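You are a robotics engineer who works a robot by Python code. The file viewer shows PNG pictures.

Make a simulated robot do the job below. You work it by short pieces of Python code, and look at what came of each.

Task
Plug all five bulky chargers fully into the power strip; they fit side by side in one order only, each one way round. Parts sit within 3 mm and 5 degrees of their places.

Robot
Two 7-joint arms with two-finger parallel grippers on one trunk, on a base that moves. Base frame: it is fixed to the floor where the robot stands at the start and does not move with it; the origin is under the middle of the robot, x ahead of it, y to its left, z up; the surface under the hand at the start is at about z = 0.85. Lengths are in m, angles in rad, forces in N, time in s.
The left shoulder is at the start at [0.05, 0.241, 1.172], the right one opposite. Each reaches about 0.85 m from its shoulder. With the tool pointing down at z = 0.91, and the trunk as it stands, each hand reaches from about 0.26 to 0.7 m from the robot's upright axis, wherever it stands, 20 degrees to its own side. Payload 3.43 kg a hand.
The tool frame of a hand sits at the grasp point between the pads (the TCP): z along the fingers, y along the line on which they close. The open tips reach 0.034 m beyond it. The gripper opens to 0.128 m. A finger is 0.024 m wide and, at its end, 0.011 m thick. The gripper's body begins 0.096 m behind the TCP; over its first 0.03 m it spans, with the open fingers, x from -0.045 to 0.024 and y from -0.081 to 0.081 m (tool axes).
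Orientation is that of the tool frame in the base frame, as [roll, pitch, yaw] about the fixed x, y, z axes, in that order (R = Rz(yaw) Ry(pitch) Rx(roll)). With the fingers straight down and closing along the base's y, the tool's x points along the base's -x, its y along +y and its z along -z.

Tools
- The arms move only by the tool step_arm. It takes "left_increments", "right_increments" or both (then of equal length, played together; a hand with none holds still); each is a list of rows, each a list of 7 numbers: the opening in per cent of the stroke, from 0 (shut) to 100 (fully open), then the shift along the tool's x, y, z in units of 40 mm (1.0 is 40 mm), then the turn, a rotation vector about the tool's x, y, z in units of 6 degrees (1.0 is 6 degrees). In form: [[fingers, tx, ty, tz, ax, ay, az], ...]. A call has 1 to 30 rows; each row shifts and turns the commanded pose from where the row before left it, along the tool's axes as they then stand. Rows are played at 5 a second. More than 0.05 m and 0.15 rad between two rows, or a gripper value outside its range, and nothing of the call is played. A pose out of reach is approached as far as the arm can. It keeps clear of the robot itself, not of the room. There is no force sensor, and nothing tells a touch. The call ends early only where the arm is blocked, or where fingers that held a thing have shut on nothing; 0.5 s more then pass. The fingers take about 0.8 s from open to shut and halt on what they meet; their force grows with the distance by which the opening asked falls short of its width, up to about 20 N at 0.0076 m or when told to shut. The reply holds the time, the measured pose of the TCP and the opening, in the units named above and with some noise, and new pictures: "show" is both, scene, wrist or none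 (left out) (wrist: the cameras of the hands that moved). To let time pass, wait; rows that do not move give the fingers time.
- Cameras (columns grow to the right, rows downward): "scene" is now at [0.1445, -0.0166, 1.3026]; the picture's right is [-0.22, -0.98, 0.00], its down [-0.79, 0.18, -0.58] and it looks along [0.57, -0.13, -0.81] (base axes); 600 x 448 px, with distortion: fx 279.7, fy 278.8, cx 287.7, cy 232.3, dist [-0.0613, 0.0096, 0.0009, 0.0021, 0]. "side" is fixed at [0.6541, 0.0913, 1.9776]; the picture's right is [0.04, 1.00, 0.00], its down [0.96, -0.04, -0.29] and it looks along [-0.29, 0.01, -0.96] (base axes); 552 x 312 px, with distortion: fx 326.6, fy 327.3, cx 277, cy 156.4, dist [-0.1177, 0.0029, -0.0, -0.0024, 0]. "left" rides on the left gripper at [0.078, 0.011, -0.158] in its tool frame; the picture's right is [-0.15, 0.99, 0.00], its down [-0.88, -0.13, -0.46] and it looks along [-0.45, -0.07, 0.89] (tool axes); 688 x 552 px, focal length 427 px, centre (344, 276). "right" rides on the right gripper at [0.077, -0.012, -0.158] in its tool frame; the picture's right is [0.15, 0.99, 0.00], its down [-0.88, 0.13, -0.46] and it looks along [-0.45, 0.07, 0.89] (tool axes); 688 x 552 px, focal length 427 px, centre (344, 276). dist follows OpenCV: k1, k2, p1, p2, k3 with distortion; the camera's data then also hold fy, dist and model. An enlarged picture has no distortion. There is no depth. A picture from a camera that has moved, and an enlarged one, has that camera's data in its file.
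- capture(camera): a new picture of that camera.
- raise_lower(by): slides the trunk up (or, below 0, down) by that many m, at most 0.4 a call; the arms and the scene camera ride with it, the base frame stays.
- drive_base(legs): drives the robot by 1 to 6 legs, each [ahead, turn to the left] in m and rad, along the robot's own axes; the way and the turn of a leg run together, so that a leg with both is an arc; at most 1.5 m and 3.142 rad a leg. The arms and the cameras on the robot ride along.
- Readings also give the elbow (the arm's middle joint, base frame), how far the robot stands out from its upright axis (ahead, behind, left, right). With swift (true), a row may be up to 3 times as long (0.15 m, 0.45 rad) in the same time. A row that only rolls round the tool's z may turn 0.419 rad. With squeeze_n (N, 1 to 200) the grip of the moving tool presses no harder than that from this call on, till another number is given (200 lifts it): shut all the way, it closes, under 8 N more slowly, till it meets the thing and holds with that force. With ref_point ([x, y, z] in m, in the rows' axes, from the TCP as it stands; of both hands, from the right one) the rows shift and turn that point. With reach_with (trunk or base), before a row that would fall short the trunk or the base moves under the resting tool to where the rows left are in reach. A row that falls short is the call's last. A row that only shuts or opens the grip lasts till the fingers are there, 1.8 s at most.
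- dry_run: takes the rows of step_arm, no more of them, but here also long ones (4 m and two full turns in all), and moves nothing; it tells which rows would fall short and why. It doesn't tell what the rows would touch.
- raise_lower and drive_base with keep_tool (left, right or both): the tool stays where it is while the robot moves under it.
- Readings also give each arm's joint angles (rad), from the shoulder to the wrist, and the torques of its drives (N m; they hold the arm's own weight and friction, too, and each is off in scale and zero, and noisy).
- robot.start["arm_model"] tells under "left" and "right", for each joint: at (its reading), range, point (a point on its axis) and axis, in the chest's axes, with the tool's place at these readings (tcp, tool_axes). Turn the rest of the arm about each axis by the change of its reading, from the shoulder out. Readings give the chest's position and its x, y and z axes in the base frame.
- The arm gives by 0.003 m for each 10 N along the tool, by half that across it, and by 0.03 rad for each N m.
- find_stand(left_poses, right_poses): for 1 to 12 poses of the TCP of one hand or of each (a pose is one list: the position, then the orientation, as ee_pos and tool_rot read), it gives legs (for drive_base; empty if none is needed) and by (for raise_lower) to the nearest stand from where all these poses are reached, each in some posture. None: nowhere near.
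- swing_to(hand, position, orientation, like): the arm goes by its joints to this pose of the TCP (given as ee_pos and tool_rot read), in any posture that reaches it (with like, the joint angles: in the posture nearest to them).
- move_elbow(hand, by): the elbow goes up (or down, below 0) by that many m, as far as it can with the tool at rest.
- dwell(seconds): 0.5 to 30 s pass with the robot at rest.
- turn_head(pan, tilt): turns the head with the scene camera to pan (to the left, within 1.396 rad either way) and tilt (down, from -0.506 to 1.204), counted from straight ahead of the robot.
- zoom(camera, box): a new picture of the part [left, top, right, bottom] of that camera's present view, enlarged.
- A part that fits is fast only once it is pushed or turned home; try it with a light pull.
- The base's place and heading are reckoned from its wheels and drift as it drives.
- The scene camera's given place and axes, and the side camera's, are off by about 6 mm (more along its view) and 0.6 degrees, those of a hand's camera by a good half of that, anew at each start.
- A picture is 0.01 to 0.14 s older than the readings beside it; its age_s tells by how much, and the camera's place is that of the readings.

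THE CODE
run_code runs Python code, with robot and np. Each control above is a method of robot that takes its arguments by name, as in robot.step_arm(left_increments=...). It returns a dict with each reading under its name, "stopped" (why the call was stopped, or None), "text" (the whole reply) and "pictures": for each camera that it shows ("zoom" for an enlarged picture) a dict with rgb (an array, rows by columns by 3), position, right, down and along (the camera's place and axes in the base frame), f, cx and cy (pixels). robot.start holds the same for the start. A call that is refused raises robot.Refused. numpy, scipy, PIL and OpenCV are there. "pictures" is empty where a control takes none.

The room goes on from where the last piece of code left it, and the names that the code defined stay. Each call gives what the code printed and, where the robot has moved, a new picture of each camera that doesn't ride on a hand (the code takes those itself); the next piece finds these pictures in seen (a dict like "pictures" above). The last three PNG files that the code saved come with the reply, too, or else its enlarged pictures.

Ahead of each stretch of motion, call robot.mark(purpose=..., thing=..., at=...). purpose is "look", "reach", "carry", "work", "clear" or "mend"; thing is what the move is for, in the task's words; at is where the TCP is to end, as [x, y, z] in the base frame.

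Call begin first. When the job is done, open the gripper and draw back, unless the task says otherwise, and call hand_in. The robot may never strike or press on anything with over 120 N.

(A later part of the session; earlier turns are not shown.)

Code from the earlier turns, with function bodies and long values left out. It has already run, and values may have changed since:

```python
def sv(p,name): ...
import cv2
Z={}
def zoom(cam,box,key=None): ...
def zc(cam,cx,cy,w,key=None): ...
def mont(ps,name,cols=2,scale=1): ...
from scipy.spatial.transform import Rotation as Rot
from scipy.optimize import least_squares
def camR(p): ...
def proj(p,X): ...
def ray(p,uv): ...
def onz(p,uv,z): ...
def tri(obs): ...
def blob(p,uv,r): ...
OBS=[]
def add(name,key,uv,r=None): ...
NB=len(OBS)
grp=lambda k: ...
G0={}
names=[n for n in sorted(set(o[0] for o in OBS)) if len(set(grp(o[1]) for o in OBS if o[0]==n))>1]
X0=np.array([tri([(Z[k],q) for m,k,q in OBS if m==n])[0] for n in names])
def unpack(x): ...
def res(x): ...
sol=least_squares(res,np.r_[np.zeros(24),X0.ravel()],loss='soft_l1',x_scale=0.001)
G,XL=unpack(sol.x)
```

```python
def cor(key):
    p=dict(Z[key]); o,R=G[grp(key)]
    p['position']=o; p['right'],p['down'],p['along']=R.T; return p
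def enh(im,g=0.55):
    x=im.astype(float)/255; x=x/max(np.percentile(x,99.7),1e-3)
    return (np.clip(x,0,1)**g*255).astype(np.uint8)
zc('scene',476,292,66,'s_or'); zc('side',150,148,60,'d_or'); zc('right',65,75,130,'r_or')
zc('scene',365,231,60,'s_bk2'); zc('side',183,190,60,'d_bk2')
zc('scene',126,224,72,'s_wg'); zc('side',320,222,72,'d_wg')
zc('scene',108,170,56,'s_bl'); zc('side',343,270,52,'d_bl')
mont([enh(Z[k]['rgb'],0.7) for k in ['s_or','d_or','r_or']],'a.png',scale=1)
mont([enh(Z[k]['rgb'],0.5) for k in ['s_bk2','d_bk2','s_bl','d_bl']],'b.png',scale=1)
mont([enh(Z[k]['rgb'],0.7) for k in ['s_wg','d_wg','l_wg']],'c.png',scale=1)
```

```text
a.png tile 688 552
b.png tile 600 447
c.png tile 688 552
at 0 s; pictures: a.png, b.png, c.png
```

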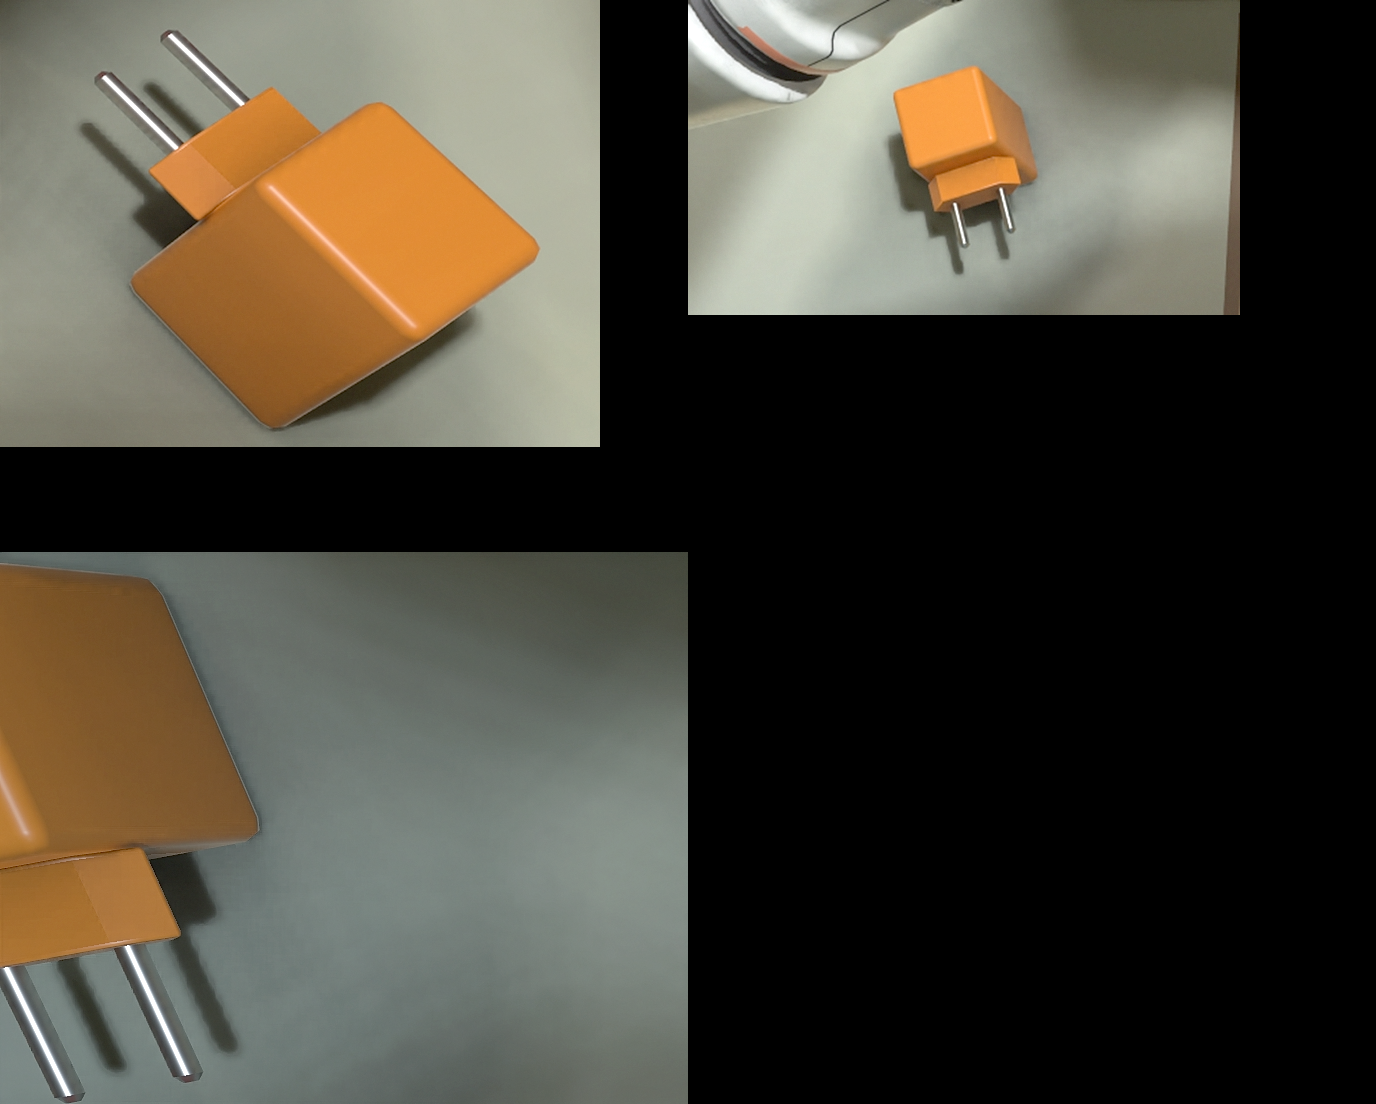

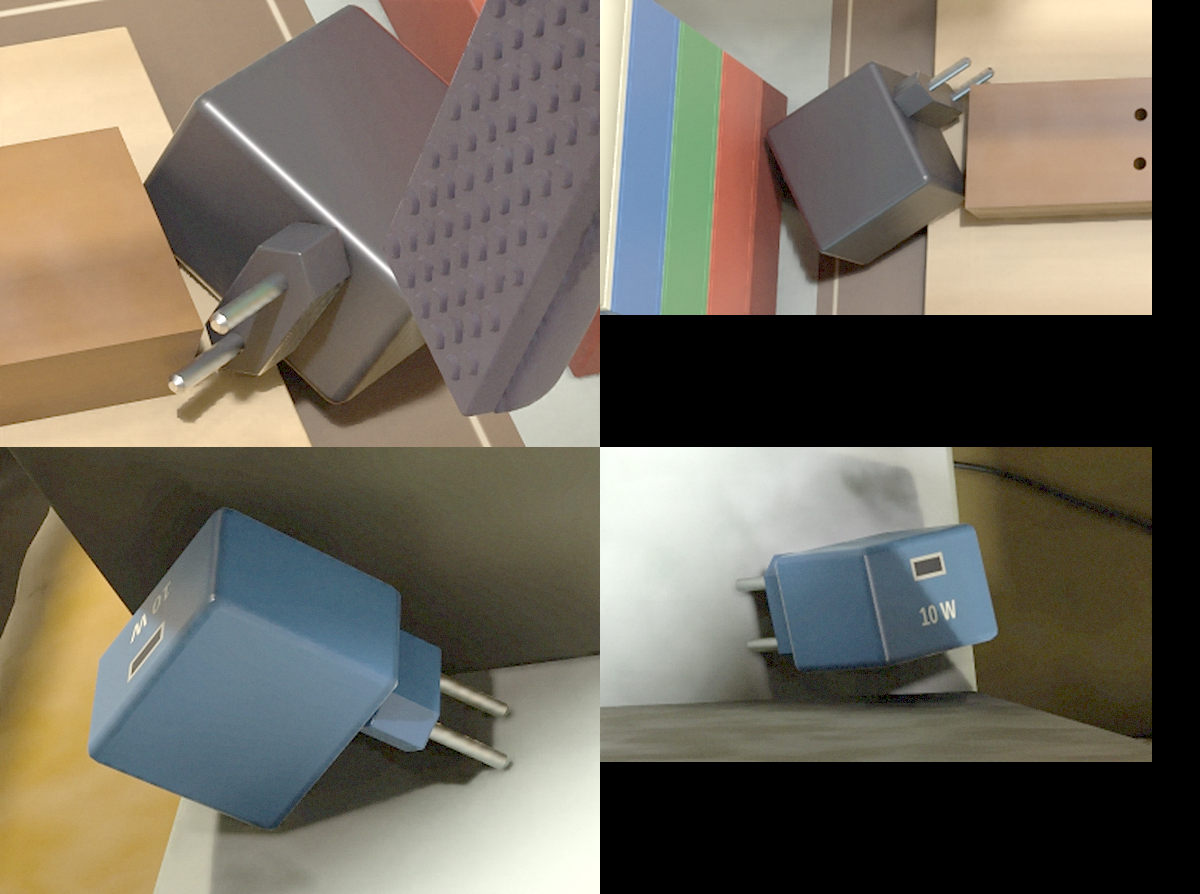

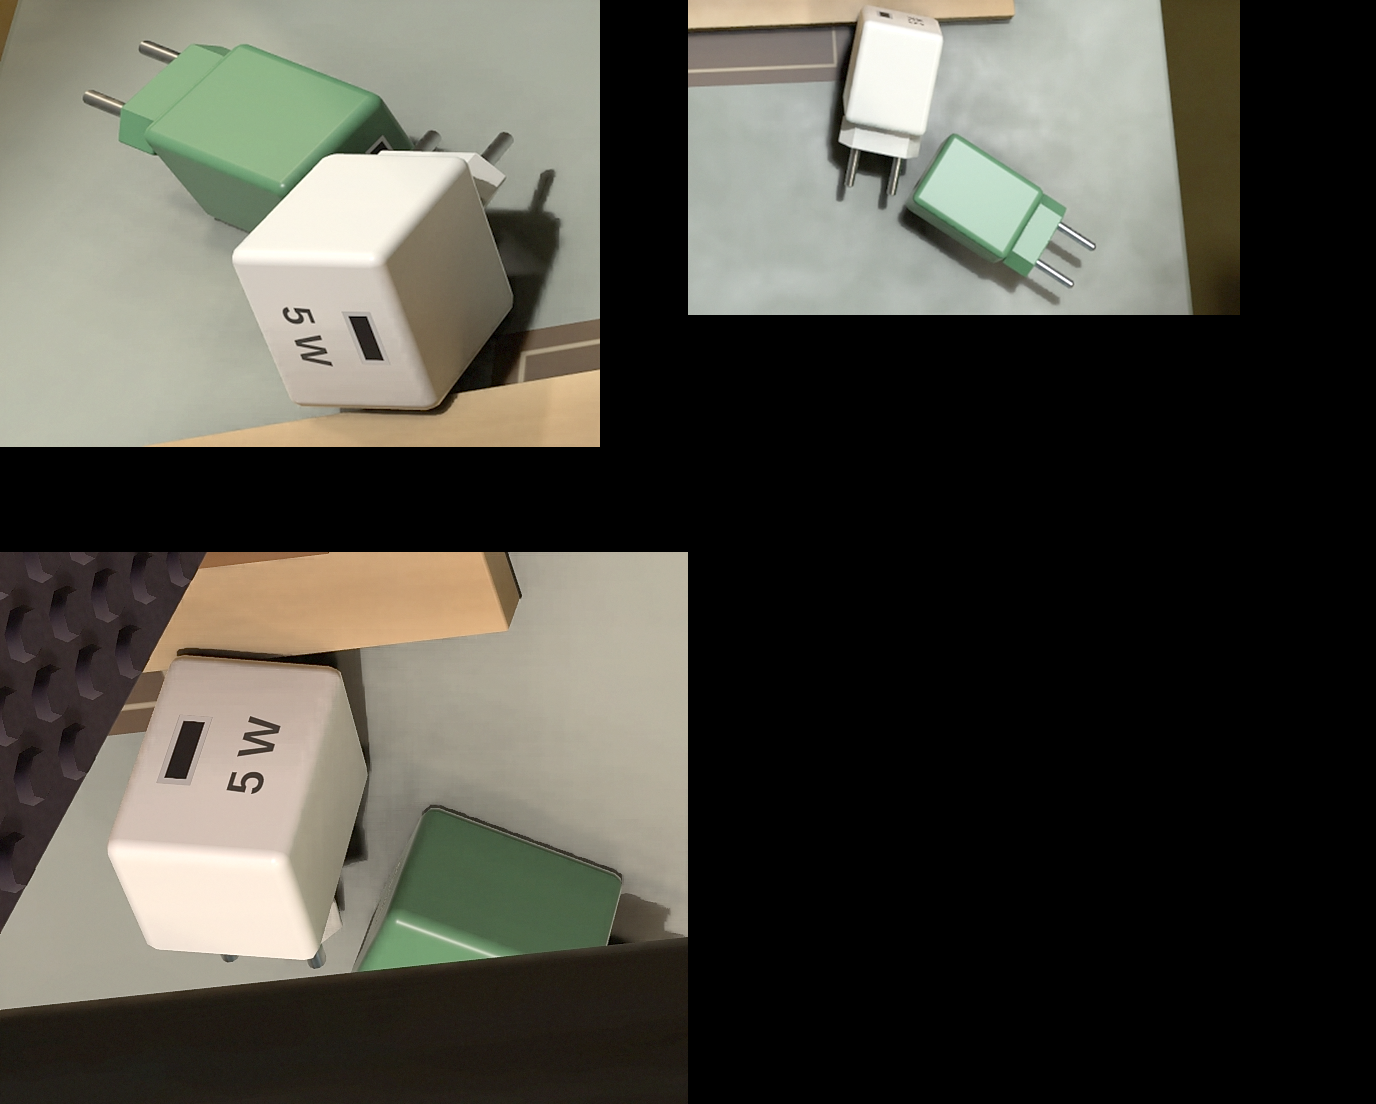

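```python
from scipy.spatial import ConvexHull
import itertools
SH=dict(hn=0.012,r=0.0025,L=0.019,nv=0.0175,nf=0.0115,nt=0.007)
def feat(n,sh):
    s=1 if n[-1]=='+' else -1
    return {'tip':[s*0.0095,0,-sh['L']],'root':[s*0.0095,0,0],'nv':[s*sh['nv'],0,0],'nf':[s*sh['nf'],sh['nt'],0],'ng':[s*sh['nf'],-sh['nt'],0]}[n[:-1]]
def corners(c,sh,r):
    return np.array(list(itertools.product([-c['d']/2+r,c['d']/2-r],[-c['a']+r,c['b']-r],[sh['hn']+r,sh['hn']+c['h']-r])))
def sdist(p,c,sh,pts):
    W=corners(c,sh,sh['r'])@c['R'].T+c['t']; uv=proj(p,W)
    hv=ConvexHull(uv).vertices; o=np.array(p['position'])
    pts=np.array(pts,float); D=np.c_[(pts[:,0]-p['cx'])/p['f'],(pts[:,1]-p['cy'])/p['f'],np.ones(len(pts))]@camR(p).T
    D/=np.linalg.norm(D,axis=1)[:,None]; cen=W.mean(0); out=[]
    for i,j in zip(hv,np.roll(hv,-1)):
        e=W[j]-W[i]; e/=np.linalg.norm(e); v=W[i]-o; v-=e*(v@e); dist=np.linalg.norm(v); v/=dist
        n=np.cross(e,v); n*=-np.sign(n@(cen-o)); al=np.arcsin(sh['r']/dist); n2=n*np.cos(al)-v*np.sin(al)
        out.append(D@n2)
    return np.max(out,0)*p['f']
def mkR(z,y):
    z=np.array(z,float); z/=np.linalg.norm(z); y=np.array(y,float); y-=z*(y@z); y/=np.linalg.norm(y); return np.c_[np.cross(y,z),y,z]
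DATA={
'orange':dict(R=mkR([-1,-.2,0],[0,0,1]),v={
 's_or':({'tip+':(168,36),'tip-':(102,77),'nv-':(149,170),'nf-':(184,146),'nf+':(273,87)},[(150,260),(180,236),(330,126),(360,107),(420,132),(500,206),(520,274),(430,334),(300,417),(240,408),(150,311)]),
 'd_or':({'tip+':(277,246),'tip-':(323,231)},[(222,85),(275,69),(305,82),(330,108),(340,135),(348,170),(210,120),(219,155)]),
 'r_or':({'tip+':(70,547),'tip-':(189,526),'nv-':(181,384)},[(50,15),(130,24),(180,82),(250,246),(220,296)])}),
'white':dict(R=mkR([-1,.1,0],[0,0,1]),v={
 's_wg':({'tip+':(507,136),'tip-':(434,134),'nv+':(507,180)},[(260,222),(310,166),(350,153),(440,156),(480,196),(508,280),(495,335),(455,391),(400,410),(320,406),(280,370),(245,290)]),
 'd_wg':({'tip+':(161,186),'tip-':(206,194)},[(195,6),(235,12),(253,60),(242,115),(165,45),(157,90)]),
 'l_wg':({'tip-':(319,413),'tip+':(231,407)},[(220,106),(310,112),(352,155),(364,200),(360,260),(335,352),(280,405),(180,399),(135,366),(118,325),(125,245),(160,145)])}),
'green':dict(R=mkR([-.5,-.85,0],[0,0,1]),v={
 's_wg':({'tip+':(141,46),'tip-':(86,96)},[(270,52),(360,90),(395,122),(165,160),(200,202),(230,223),(180,92),(215,62)]),
 'd_wg':({'tip+':(385,285),'tip-':(407,247),'nv-':(378,208),'nv+':(337,277)},[(285,143),(340,180),(245,156),(230,180),(240,226),(290,258)]),
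 'l_wg':({},[(470,266),(590,312),(615,360),(405,300),(372,380)])}),
'blue':dict(R=mkR([-.15,.85,.5],[0,0,1]),v={
 's_bl':({'tip+':(509,318),'tip-':(509,265),'nf-':(441,204),'nf+':(437,275),'nv+':(423,302)},[(260,74),(370,128),(400,170),(330,322),(295,362),(230,372),(120,325),(92,270),(96,230),(130,168),(190,92)]),
 'd_bl':({'tip+':(137,139),'tip-':(148,199)},[(320,80),(350,77),(382,115),(393,165),(360,202),(310,215),(260,221),(220,223),(200,104),(250,93),(181,150),(190,195)])}),
'black':dict(R=mkR([.6,-.75,-.25],[-.75,-.6,0]),v={
 's_bk2':({'tip+':(219,324),'tip-':(177,385)},[(230,74),(320,20),(390,31),(435,72),(160,160),(185,118),(200,283),(305,384),(370,384),(405,356)]),
 'd_bk2':({'tip+':(369,61),'tip-':(392,72)},[(190,114),(250,74),(180,168),(210,233),(245,262),(290,250),(345,212),(352,160),(295,68)]),
 'r_bk':({'tip+':(367,122),'tip-':(423,79)},[(320,335),(355,305),(200,385),(260,370),(340,175),(362,222)])})}
CN=list(DATA); PC={k:cor(k) for k in Z}
x0=[]
for n in CN:
    D=DATA[n]; T=[tri([(PC[k],v[0][t]) for k,v in D['v'].items() if t in v[0]]) for t in('tip+','tip-')]
    print(n,T,np.linalg.norm(T[0][0]-T[1][0]))
    x0+=list((T[0][0]+T[1][0])/2+D['R'][:,2]*0.019)+[0,0,0,0.036,0.035,0.012,0.04]
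SK=list(SH); x0+= [SH[k] for k in SK]
def unp(x):
    sh=dict(zip(SK,x[50:]))
    return {n:dict(t=x[10*i:10*i+3],R=Rot.from_rotvec(x[10*i+3:10*i+6]).as_matrix()@DATA[n]['R'],d=x[10*i+6],a=x[10*i+7],b=x[10*i+8],h=x[10*i+9]) for i,n in enumerate(CN)},sh
def res2(x):
    C,sh=unp(x); r=[]
    for n in CN:
        c=C[n]
        for k,(fs,sil) in DATA[n]['v'].items():
            for f,uv in fs.items(): r+=list(proj(PC[k],c['R']@feat(f,sh)+c['t'])[0]-uv-0.5)
            r+=list(sdist(PC[k],c,sh,np.array(sil)+0.5))
    r.append((sh['r']-0.0025)/0.0005)
    return np.array(r)
s2=least_squares(res2,np.array(x0),x_scale=0.001,loss='soft_l1')
C,SH=unp(s2.x); print(SH,np.sqrt(np.mean(s2.fun**2)))
for n,c in C.items():
    W=corners(c,SH,SH['r'])@c['R'].T+c['t']
    print(n,{k:round(c[k]*1000,1) for k in 'dabh'},c['t'],'zmin',W[:,2].min()-SH['r']); print(c['R'].T)
def draw(p,cs,g=0.6,im=None):
    im=enh(p['rgb'],g).copy() if im is None else im
    def L(A,B,col):
        q=proj(p,np.array([A,B]))-0.5
        if np.abs(q).max()<1e5: cv2.line(im,tuple(int(v*16) for v in q[0]),tuple(int(v*16) for v in q[1]),col,1,cv2.LINE_AA,4)
    for c in cs:
        T=lambda v:c['R']@np.array(v)+c['t']
        K=corners(c,SH,SH['r']*0.29)
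        for i in range(8):
            for b in(1,2,4):
                if not i&b: L(T(K[i]),T(K[i|b]),(255,0,0))
        for s in '+-': L(T(feat('tip'+s,SH)),T(feat('root'+s,SH)),(0,255,0))
        hx=[feat(f,SH) for f in('nv+','nf+','nf-','nv-','ng-','ng+')]
        for i in range(6): L(T(hx[i]),T(hx[(i+1)%6]),(0,255,255))
    return im
mont([draw(PC['s_or'],[C['orange']]),draw(PC['s_wg'],[C['white'],C['green']]),draw(PC['s_bl'],[C['blue']]),draw(PC['s_bk2'],[C['black']])],'a.png')
mont([draw(PC['d_or'],[C['orange']]),draw(PC['d_wg'],[C['white'],C['green']]),draw(PC['d_bl'],[C['blue']]),draw(PC['d_bk2'],[C['black']])],'b.png')
```

```text
orange [(array([ 0.3014, -0.3467,  0.8857]), array([0.0002, 0.0001, 0.0003])), (array([ 0.2959, -0.3286,  0.8856]), array([0.0001, 0.    , 0.0001]))] 0.018893128572067406
white [(array([0.5598, 0.1903, 0.8746]), array([0.0003, 0.0002, 0.0004])), (array([0.5642, 0.2093, 0.8748]), array([0.0007, 0.0007, 0.0003]))] 0.019511711783538305
green [(array([0.6065, 0.2842, 0.8804]), array([0., 0.])), (array([0.5909, 0.2953, 0.8805]), array([0.0001, 0.0001]))] 0.019084862468769396
blue [(array([0.7021, 0.2646, 0.8542]), array([0., 0.])), (array([0.7207, 0.2665, 0.8549]), array([0.0001, 0.0001]))] 0.018801618167269402
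black [(array([ 0.3897, -0.1844,  0.9   ]), array([0.0002, 0.0002, 0.0003])), (array([ 0.3898, -0.1801,  0.8812]), array([0.0002, 0.0002, 0.0001]))] 0.019294352369790452
{'hn': np.float64(0.0117364919072146), 'r': np.float64(0.0028846778355104377), 'L': np.float64(0.018710160628357994), 'nv': np.float64(0.017484592578319733), 'nf': np.float64(0.01268752672449688), 'nt': np.float64(0.0058128614369692775)} 1.9300909086318885
orange {'d': np.float64(35.5), 'a': np.float64(32.0), 'b': np.float64(20.1), 'h': np.float64(35.9)} [ 0.281  -0.3434  0.8854] zmin 0.8532548303103226
[[ 0.2905 -0.9568  0.0141]
 [-0.003   0.0139  0.9999]
 [-0.9569 -0.2905  0.0012]]
white {'d': np.float64(36.6), 'a': np.float64(16.0), 'b': np.float64(23.8), 'h': np.float64(48.4)} [0.5447 0.204  0.8759] zmin 0.861046616690316
[[-0.2386 -0.971   0.0114]
 [ 0.0871 -0.0097  0.9962]
 [-0.9672  0.2387  0.0868]]
green {'d': np.float64(35.1), 'a': np.float64(26.5), 'b': np.float64(9.1), 'h': np.float64(47.4)} [0.588  0.2745 0.8802] zmin 0.8531459774195616
[[ 0.8121 -0.5827  0.0307]
 [-0.0257  0.0169  0.9995]
 [-0.5829 -0.8125 -0.0013]]
blue {'d': np.float64(36.6), 'a': np.float64(41.8), 'b': np.float64(14.2), 'h': np.float64(40.4)} [0.7098 0.277  0.8698] zmin 0.8547598023385358
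[[-0.9942 -0.1071 -0.0104]
 [ 0.0789 -0.7916  0.6059]
 [-0.0732  0.6016  0.7955]]
black {'d': np.float64(37.0), 'a': np.float64(36.4), 'b': np.float64(19.8), 'h': np.float64(51.1)} [ 0.3987 -0.1984  0.8864] zmin 0.8539588855993699
[[-0.0053 -0.2375  0.9714]
 [-0.881  -0.4584 -0.1169]
 [ 0.473  -0.8564 -0.2068]]
a.png tile 600 447
b.png tile 552 315
at 0 s; pictures: a.png, b.png
```

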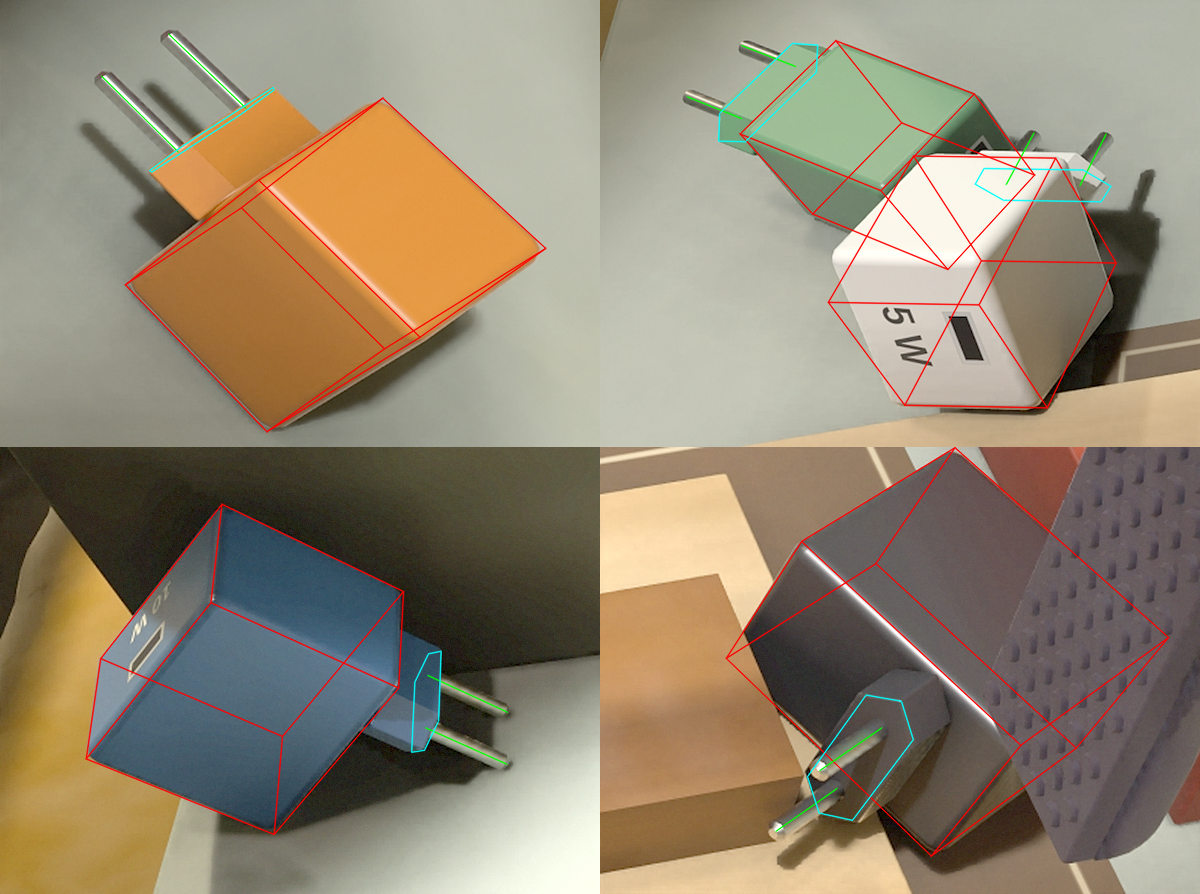

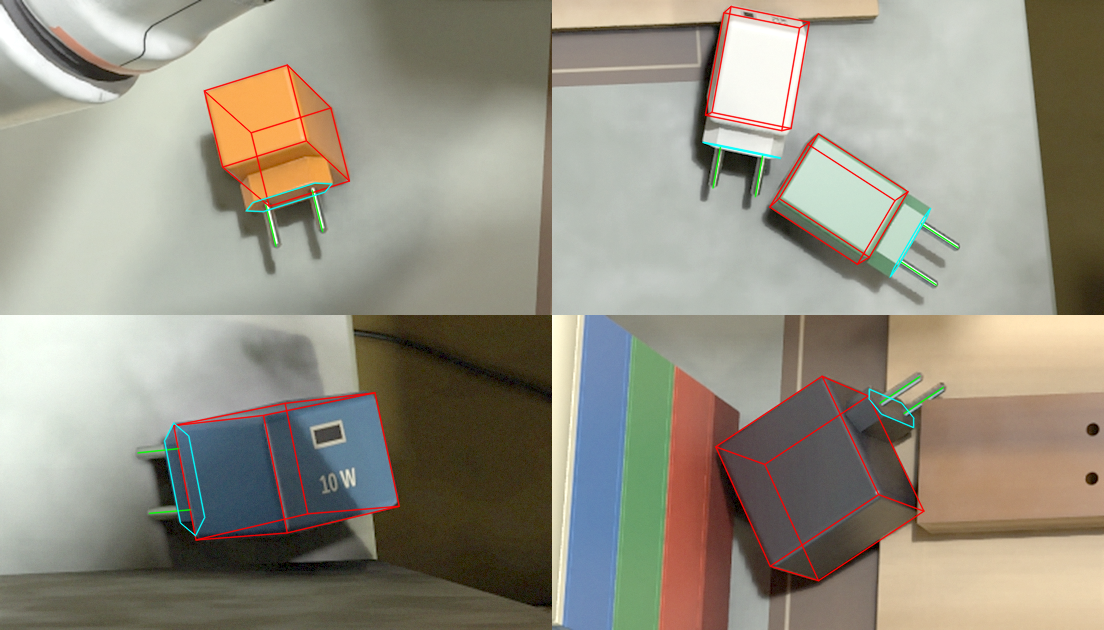

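```python
x1=s2.x.copy(); DATA['white']['R']=mkR([-1,.2,.27],[0,0,1]); x1[10:20]=[0.544,0.204,0.879,0,0,0,0.036,0.03,0.02,0.048]
s2=least_squares(res2,x1,x_scale=0.001,max_nfev=100); s2=least_squares(res2,s2.x,x_scale=0.001,loss='soft_l1',max_nfev=100)
C,SH=unp(s2.x); print(SH,np.sqrt(np.mean(s2.fun**2)))
for n,c in C.items():
    W=corners(c,SH,SH['r'])@c['R'].T+c['t']
    print(n,{k:round(float(c[k])*1000,1) for k in 'dabh'},c['t'],'centre',W.mean(0),'zmin',W[:,2].min()-SH['r']); print(c['R'].T)
mont([draw(PC['l_wg'],[C['white'],C['green']]),draw(PC['s_wg'],[C['white'],C['green']]),draw(PC['d_wg'],[C['white']]),draw(PC['r_bk'],[C['black']])],'a.png')
print('10A top inner near',tri([(PC['r_st1'],(365,116)),(PC['s_st3'],(355,296)),(PC['d_st1'],(220,101))]))
print('10A top inner far',tri([(PC['r_st1'],(323,456)),(PC['s_st3'],(291,86))]))
print('10A top outer far',tri([(PC['r_st1'],(91,423)),(PC['s_st3'],(436,59))]))
print('10A strip end',onz(PC['r_st1'],(369,105),0.9028),onz(PC['r_st1'],(331,405),0.9028),onz(PC['s_st3'],(278,135),0.9028),onz(PC['s_st3'],(334,335),0.9028))
print('G top inner near',tri([(PC['l_g'],(61,203)),(PC['s_st1'],(247,311)),(PC['d_st2'],(314,83))]))
print('G top inner far',tri([(PC['l_g'],(204,484)),(PC['s_st1'],(273,78))]))
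print('G top outer far',tri([(PC['l_g'],(407,457)),(PC['s_st1'],(110,110))]))
print('G strip end',onz(PC['r_st3'],(613,150),0.9028),onz(PC['r_st3'],(484,428),0.9028),onz(PC['s_st1'],(325,114),0.9028),onz(PC['s_st1'],(309,329),0.9028))
zt=0.854
print('wall/table',[onz(PC['d_bl'],q,zt) for q in[(0,260),(375,246),(352,0)]],[onz(PC['s_bl'],q,zt) for q in[(599,208),(470,222),(180,352),(155,446)]])
zoom('side',[100,150,200,225],'d_box'); zoom('scene',[360,130,520,260],'s_box'); zoom('side',[200,200,420,312],'d_wall'); zoom('scene',[0,0,300,224],'s_wall')
for k in Z: PC[k]=cor(k)
mont([enh(Z[k]['rgb']) for k in['d_box','s_box','d_wall','s_wall']],'b.png')
```

```text
{'hn': np.float64(0.0117176030551747), 'r': np.float64(0.0030126047934401117), 'L': np.float64(0.018809628874726734), 'nv': np.float64(0.01778484491680428), 'nf': np.float64(0.012706618660413007), 'nt': np.float64(0.005720376712609019)} 1.2475526944805897
orange {'d': 35.3, 'a': 32.1, 'b': 20.1, 'h': 35.8} [ 0.2809 -0.3433  0.8856] centre [ 0.2526 -0.352   0.8796] zmin 0.8533804418475422
[[ 0.2912 -0.9566  0.0074]
 [-0.0006  0.0075  1.    ]
 [-0.9567 -0.2912  0.0017]]
white {'d': 36.3, 'a': 31.6, 'b': 14.2, 'h': 45.3} [0.545  0.2039 0.88  ] centre [0.5107 0.2124 0.8828] zmin 0.8546853849834273
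[[-0.2415 -0.9704 -0.0006]
 [ 0.3109 -0.078   0.9472]
 [-0.9193  0.2285  0.3206]]
green {'d': 35.2, 'a': 26.4, 'b': 9.3, 'h': 47.4} [0.588  0.2744 0.8801] centre [0.5675 0.2455 0.8714] zmin 0.8530732781619095
[[ 0.8119 -0.583   0.0317]
 [-0.0276  0.016   0.9995]
 [-0.5832 -0.8123 -0.0031]]
blue {'d': 36.6, 'a': 42.0, 'b': 14.2, 'h': 40.4} [0.7098 0.277  0.8698] centre [0.7064 0.3072 0.8868] zmin 0.8547918627642929
[[-0.9941 -0.1082 -0.0102]
 [ 0.08   -0.7921  0.6052]
 [-0.0735  0.6008  0.796 ]]
black {'d': 37.2, 'a': 36.4, 'b': 19.8, 'h': 51.1} [ 0.3987 -0.1985  0.8864] centre [ 0.4237 -0.2266  0.8796] zmin 0.8538441214050095
[[-0.0046 -0.2384  0.9712]
 [-0.881  -0.4584 -0.1167]
 [ 0.473  -0.8562 -0.2079]]
a.png tile 688 552
10A top inner near (array([ 0.2423, -0.0929,  0.9327]), array([0.0003, 0.0003, 0.0005]))
10A top inner far (array([ 0.2983, -0.0929,  0.9357]), array([0.0001, 0.0001]))
10A top outer far (array([ 0.2992, -0.1347,  0.9321]), array([0.0002, 0.0002]))
10A strip end [ 0.2427 -0.0928  0.9028] [ 0.2972 -0.0927  0.9028] [ 0.2982 -0.0926  0.9028] [ 0.2416 -0.0915  0.9028]
G top inner near (array([0.2431, 0.1599, 0.9335]), array([0.0002, 0.0003, 0.0004]))
G top inner far (array([0.2998, 0.1594, 0.9334]), array([0.0001, 0.0001]))
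G top outer far (array([0.2999, 0.2001, 0.9336]), array([0., 0.]))
G strip end [0.2433 0.1577 0.9028] [0.2988 0.1583 0.9028] [0.2987 0.158  0.9028] [0.2432 0.158  0.9028]
wall/table [array([0.7375, 0.2164, 0.854 ]), array([0.7385, 0.3396, 0.854 ]), array([0.6613, 0.3407, 0.854 ])] [array([0.7391, 0.2479, 0.854 ]), array([0.7404, 0.2786, 0.854 ]), array([0.7066, 0.3398, 0.854 ]), array([0.6748, 0.3393, 0.854 ])]
b.png tile 600 447
at 0 s; pictures: a.png, b.png
```

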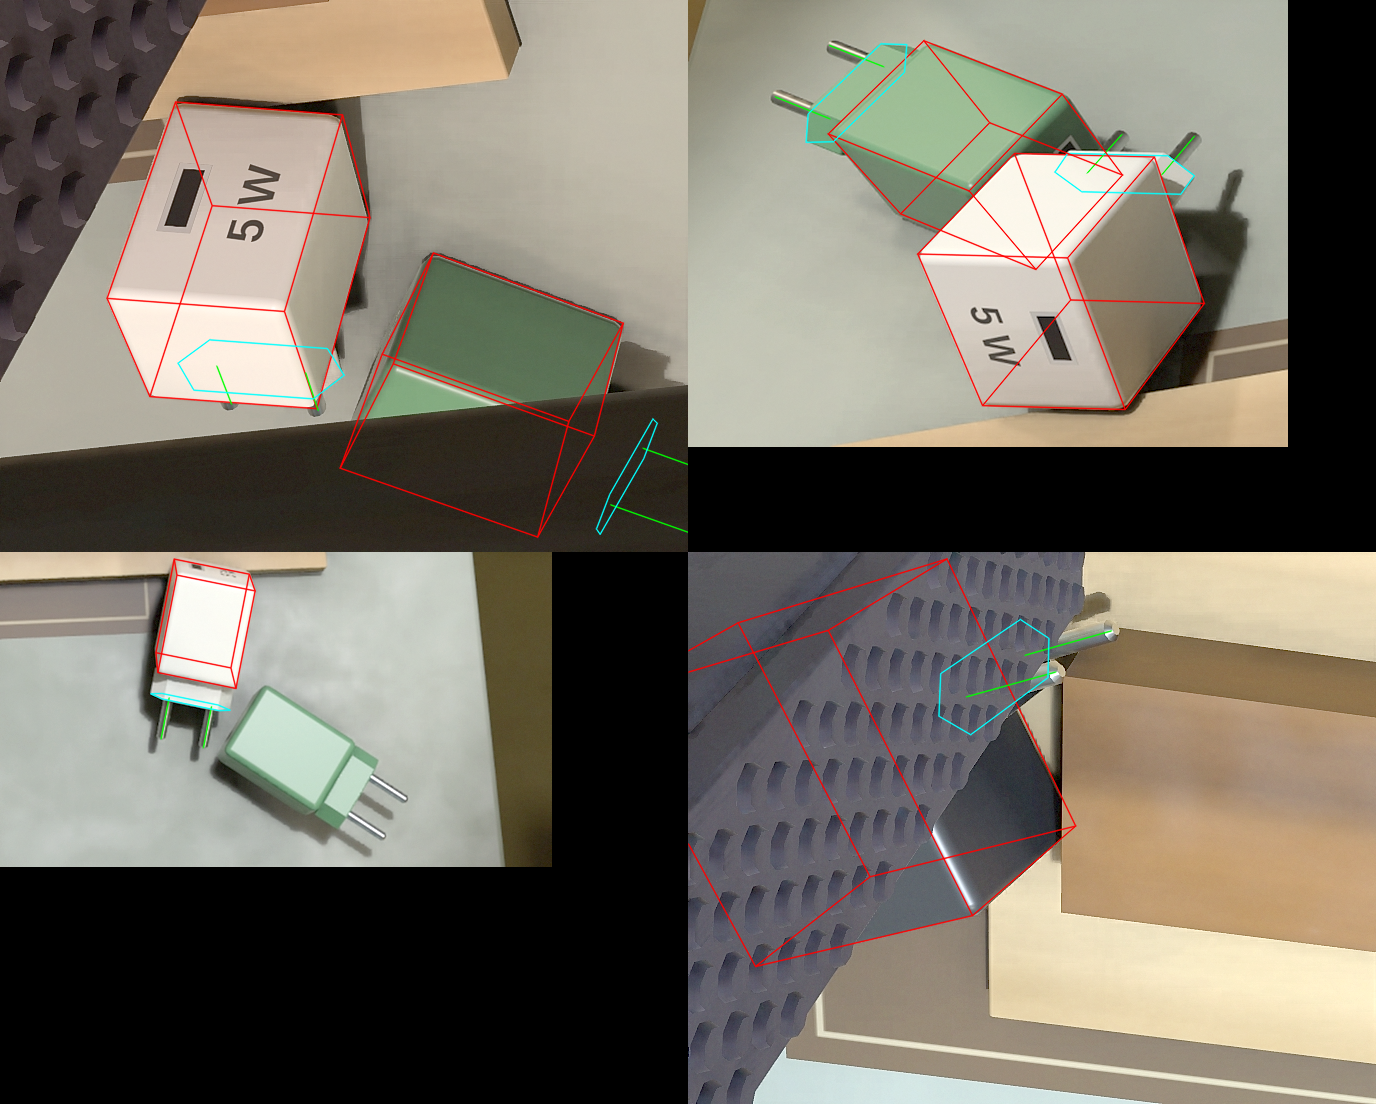

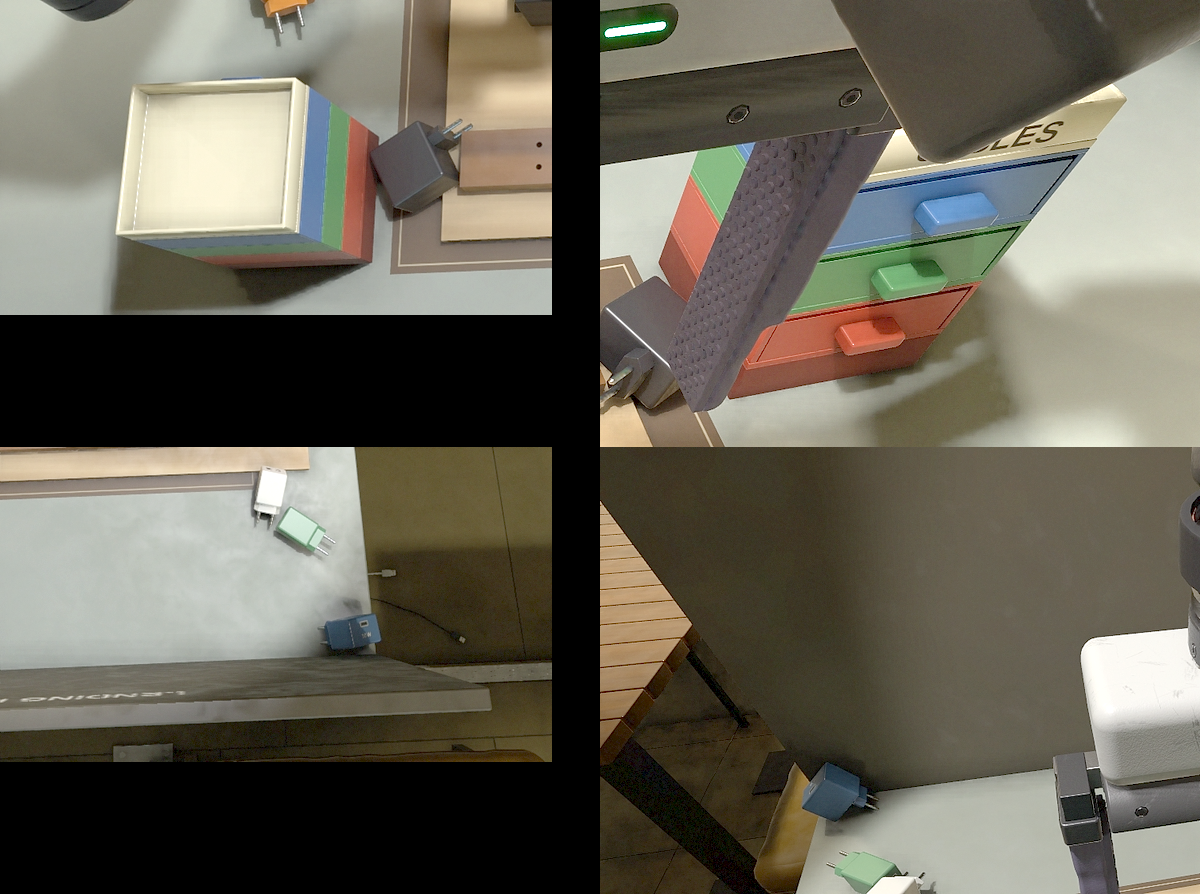

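```python
def rpy(r): return Rot.from_euler('xyz',r).as_matrix()
ST=robot.start
def line(im,p,A,B,col=(255,0,0)):
    P=np.array([A,B],float)
    if (((P-p['position'])@np.array(p['along']))<0.01).any(): return
    q=proj(p,P)-0.5
    if np.abs(q).max()<1e5: cv2.line(im,tuple(int(v*16) for v in q[0]),tuple(int(v*16) for v in q[1]),col,1,cv2.LINE_AA,4)
def dbox(im,p,t,R,lo,hi,col=(255,0,0)):
    K=np.array(list(itertools.product(*zip(lo,hi))))@R.T+t
    for i in range(8):
        for b in(1,2,4):
            if not i&b: line(im,p,K[i],K[i|b],col)
zoom('side',[340,30,480,115],'d_gl'); zoom('side',[140,65,280,145],'d_gr'); zoom('scene',[190,0,590,299],'s_gr'); zoom('scene',[150,135,350,284],'s_fi')
ims=[]
for k,h in[('d_gl','left'),('d_gr','right'),('s_gr','right'),('s_fi','right')]:
    PC[k]=cor(k); im=enh(Z[k]['rgb'],0.5).copy(); t=np.array(ST[h+'_ee_pos']); R=rpy(ST[h+'_tool_rot'])
    dbox(im,PC[k],t,R,[-.045,-.081,-.126],[.024,.081,-.096])
    for s in(1,-1): dbox(im,PC[k],t,R,[-.012,s*.064,0],[.012,s*.075,.034],(0,255,0))
    ims.append(im)
mont(ims[:2],'a.png',cols=1,scale=2); mont(ims[2:],'b.png',cols=1,scale=1.6)
print('box base',onz(PC['d_box'],(378,136),zt),onz(PC['d_box'],(372,263),zt),onz(PC['s_box'],(129,399),zt),onz(PC['s_box'],(318,367),zt),onz(PC['s_box'],(59,262),zt))
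T=tri([(PC['d_box'],(133,85)),(PC['s_box'],(515,84))]); print('box top',T)
print([onz(PC['d_box'],q,T[0][2]) for q in[(297,78),(290,230),(117,234)]])
o,d=ray(PC['d_wall'],(489,240)); print('panel top',o+d*(0.339-o[1])/d[1])
print(onz(PC['d_wall'],(375,208),zt),onz(PC['d_wall'],(0,224),zt))
```

```text
a.png tile 1104 630
b.png tile 960 715
box base [ 0.3892 -0.2681  0.854 ] [ 0.4992 -0.2674  0.854 ] [ 0.3909 -0.2674  0.854 ] [ 0.3883 -0.3879  0.854 ] [ 0.5    -0.2682  0.854 ]
box top (array([ 0.3934, -0.3798,  1.0579]), array([0.002, 0.002]))
[array([ 0.3919, -0.2636,  1.0579]), array([ 0.5021, -0.2607,  1.0579]), array([ 0.4997, -0.3813,  1.0579])]
panel top [0.7372 0.339  1.2762]
[0.7396 0.3392 0.854 ] [ 0.7379 -0.1668  0.854 ]
at 0 s; pictures: a.png, b.png
```

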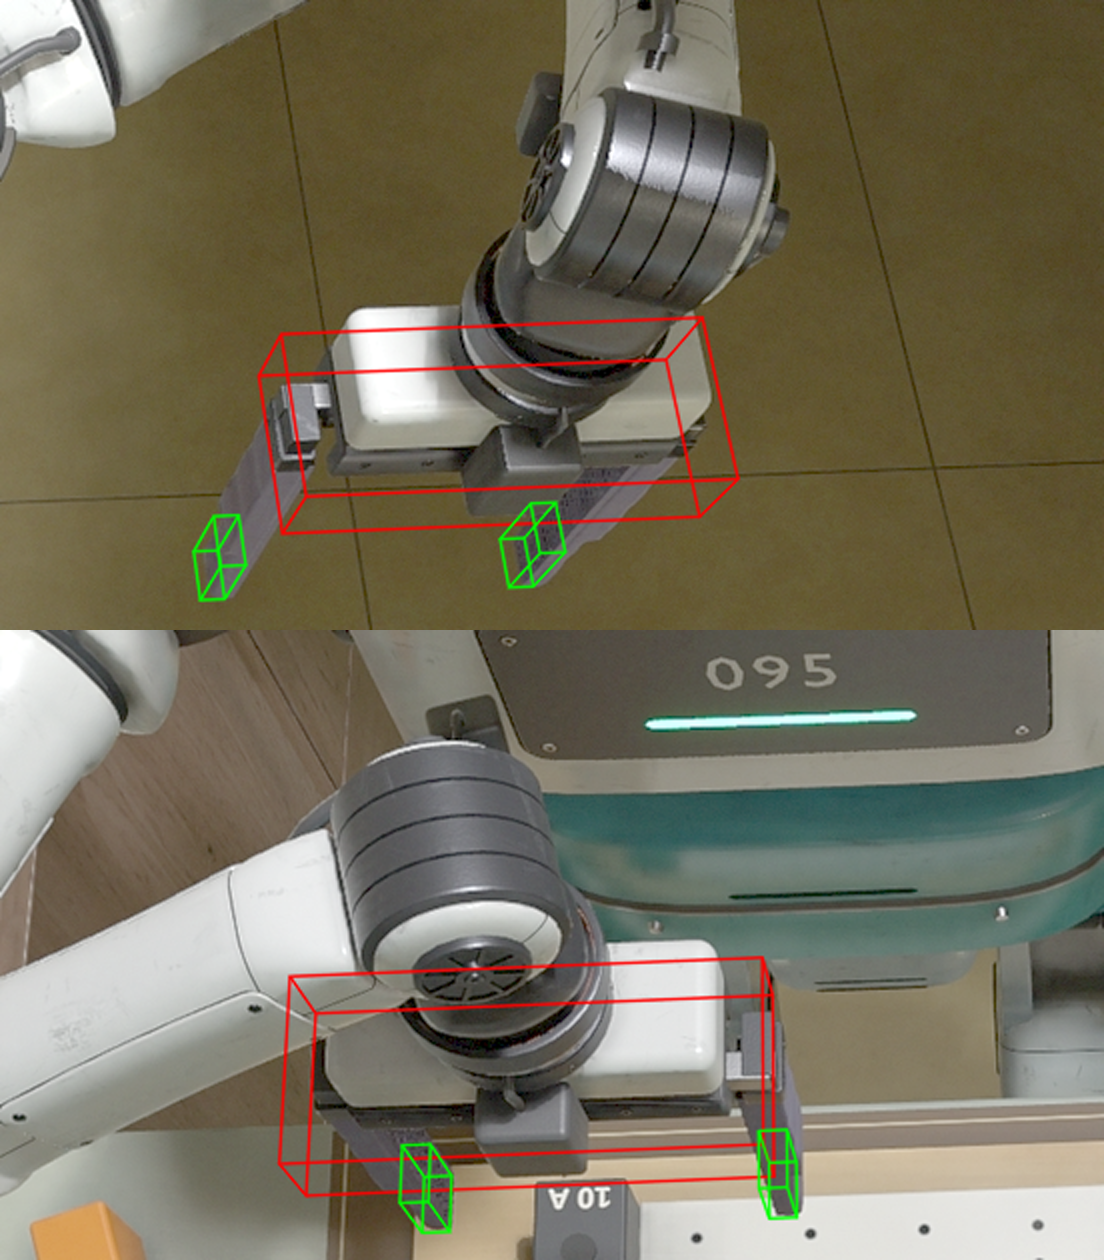

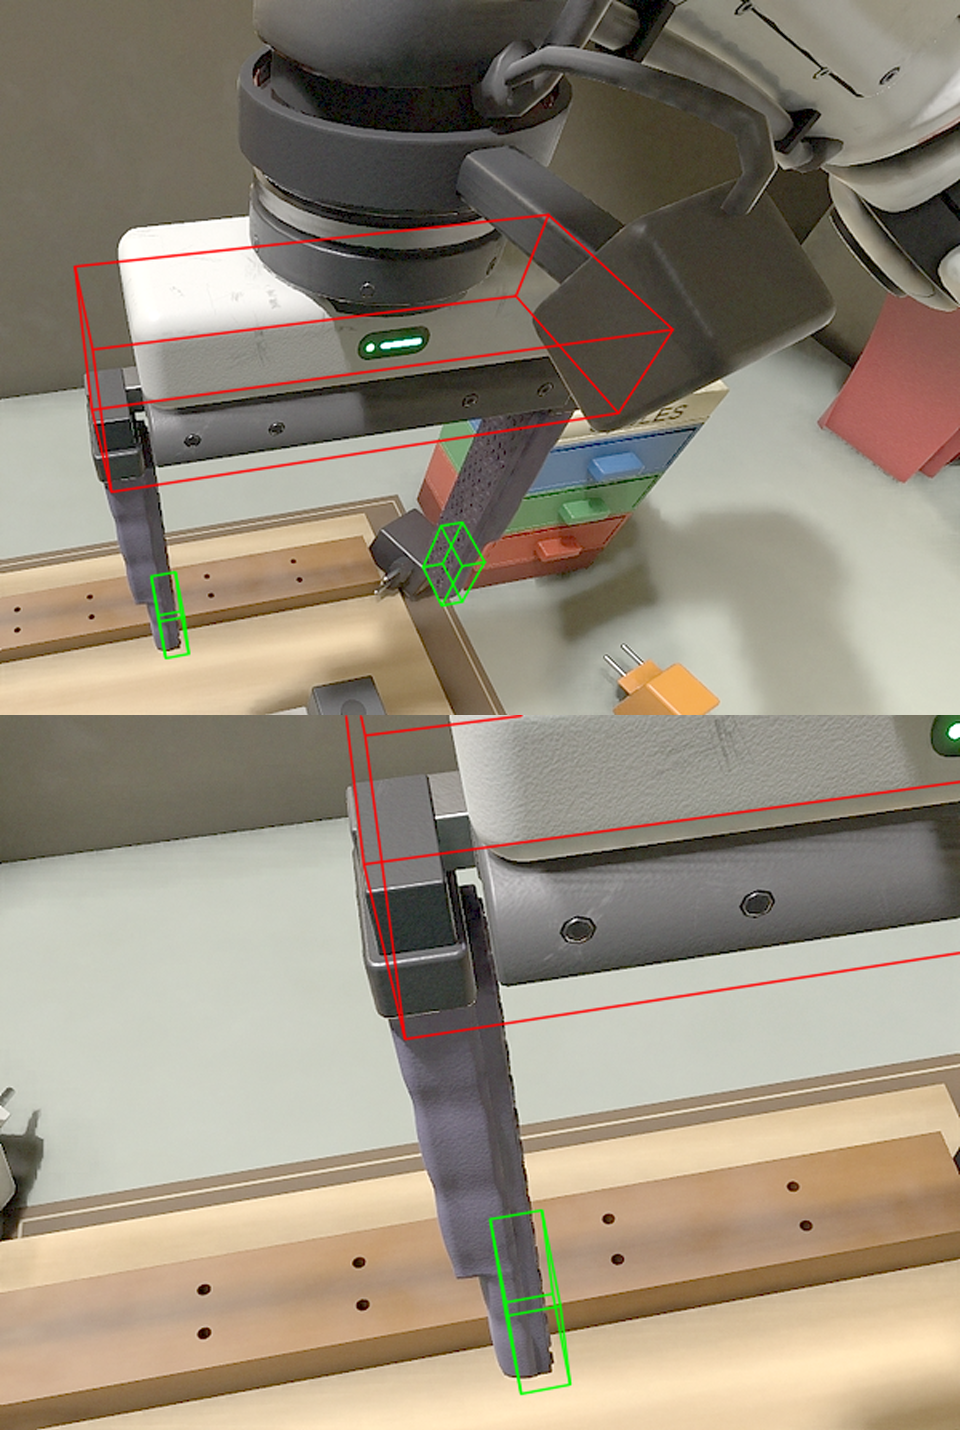

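```python
AM=ST['arm_model']
def rv(v):
    return Rot.from_rotvec(v).as_matrix()
def _rod(a,t):
    K=np.array([[0,-a[2],a[1]],[a[2],0,-a[0]],[-a[1],a[0],0]]); return np.eye(3)+np.sin(t)*K+(1-np.cos(t))*K@K
AMa={h:{k:np.array(v,float) for k,v in AM[h].items()} for h in AM}
for h in AMa: AMa[h]['axis']/=np.linalg.norm(AMa[h]['axis'],axis=1)[:,None]
CH=np.array(ST['chest position'])
def fk(h,q,ch=None):
    m=AMa[h]; R=np.eye(3); t=np.array(CH if ch is None else ch,float); P=[];A=[]
    for i in range(7):
        P.append(R@m['point'][i]+t); A.append(R@m['axis'][i])
        Ri=_rod(m['axis'][i],q[i]-m['at'][i]); t=t+R@(m['point'][i]-Ri@m['point'][i]); R=R@Ri
    return R@m['tcp']+t,R@m['tool_axes'].T,np.array(P),np.array(A)
def logR(R): return Rot.from_matrix(R).as_rotvec()
def ik(h,t,R,q0,ch=None,n=40,cen=0.05):
    m=AMa[h]; lo,hi=m['range'].T; q=np.array(q0,float)
    for it in range(n):
        p,Rc,P,A=fk(h,q,ch); e=np.r_[t-p,0.3*logR(R@Rc.T)]
        J=np.r_[np.cross(A,p-P).T,0.3*A.T]
        Ji=J.T@np.linalg.inv(J@J.T+1e-4*np.eye(6))
        g=np.exp(-(q-lo)/0.25)-np.exp(-(hi-q)/0.25)
        dq=Ji@e+(cen*4*(np.eye(7)-Ji@J)@g if it<n-4 else 0)
        s=np.abs(dq).max(); dq*=min(1,0.3/max(s,1e-9)); q=np.clip(q+dq,lo+0.02,hi-0.02)
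    p,Rc,P,A=fk(h,q,ch)
    return q,np.linalg.norm(np.r_[t-p,0.3*logR(R@Rc.T)]),np.minimum(q-lo,hi-q).min(),P
Q0={h:np.array(ST[h+'_joint angles']) for h in AM}
zc('left',190,320,240,'l_f1'); zc('left',540,270,240,'l_f2')
mont([enh(Z[k]['rgb'],0.5) for k in['l_f1','l_f2']],'a.png')
for h in AM: print(fk(h,Q0[h])[:2])
```

```text
a.png tile 688 552
(array([0.2366, 0.4489, 1.1299]), array([[-1.    , -0.0011,  0.0004],
       [-0.0011,  1.    ,  0.0008],
       [-0.0004,  0.0008, -1.    ]]))
(array([ 0.2943, -0.0806,  1.0776]), array([[-1.    , -0.0012, -0.001 ],
       [-0.0012,  1.    ,  0.0006],
       [ 0.001 ,  0.0006, -1.    ]]))
at 0 s; pictures: a.png
```

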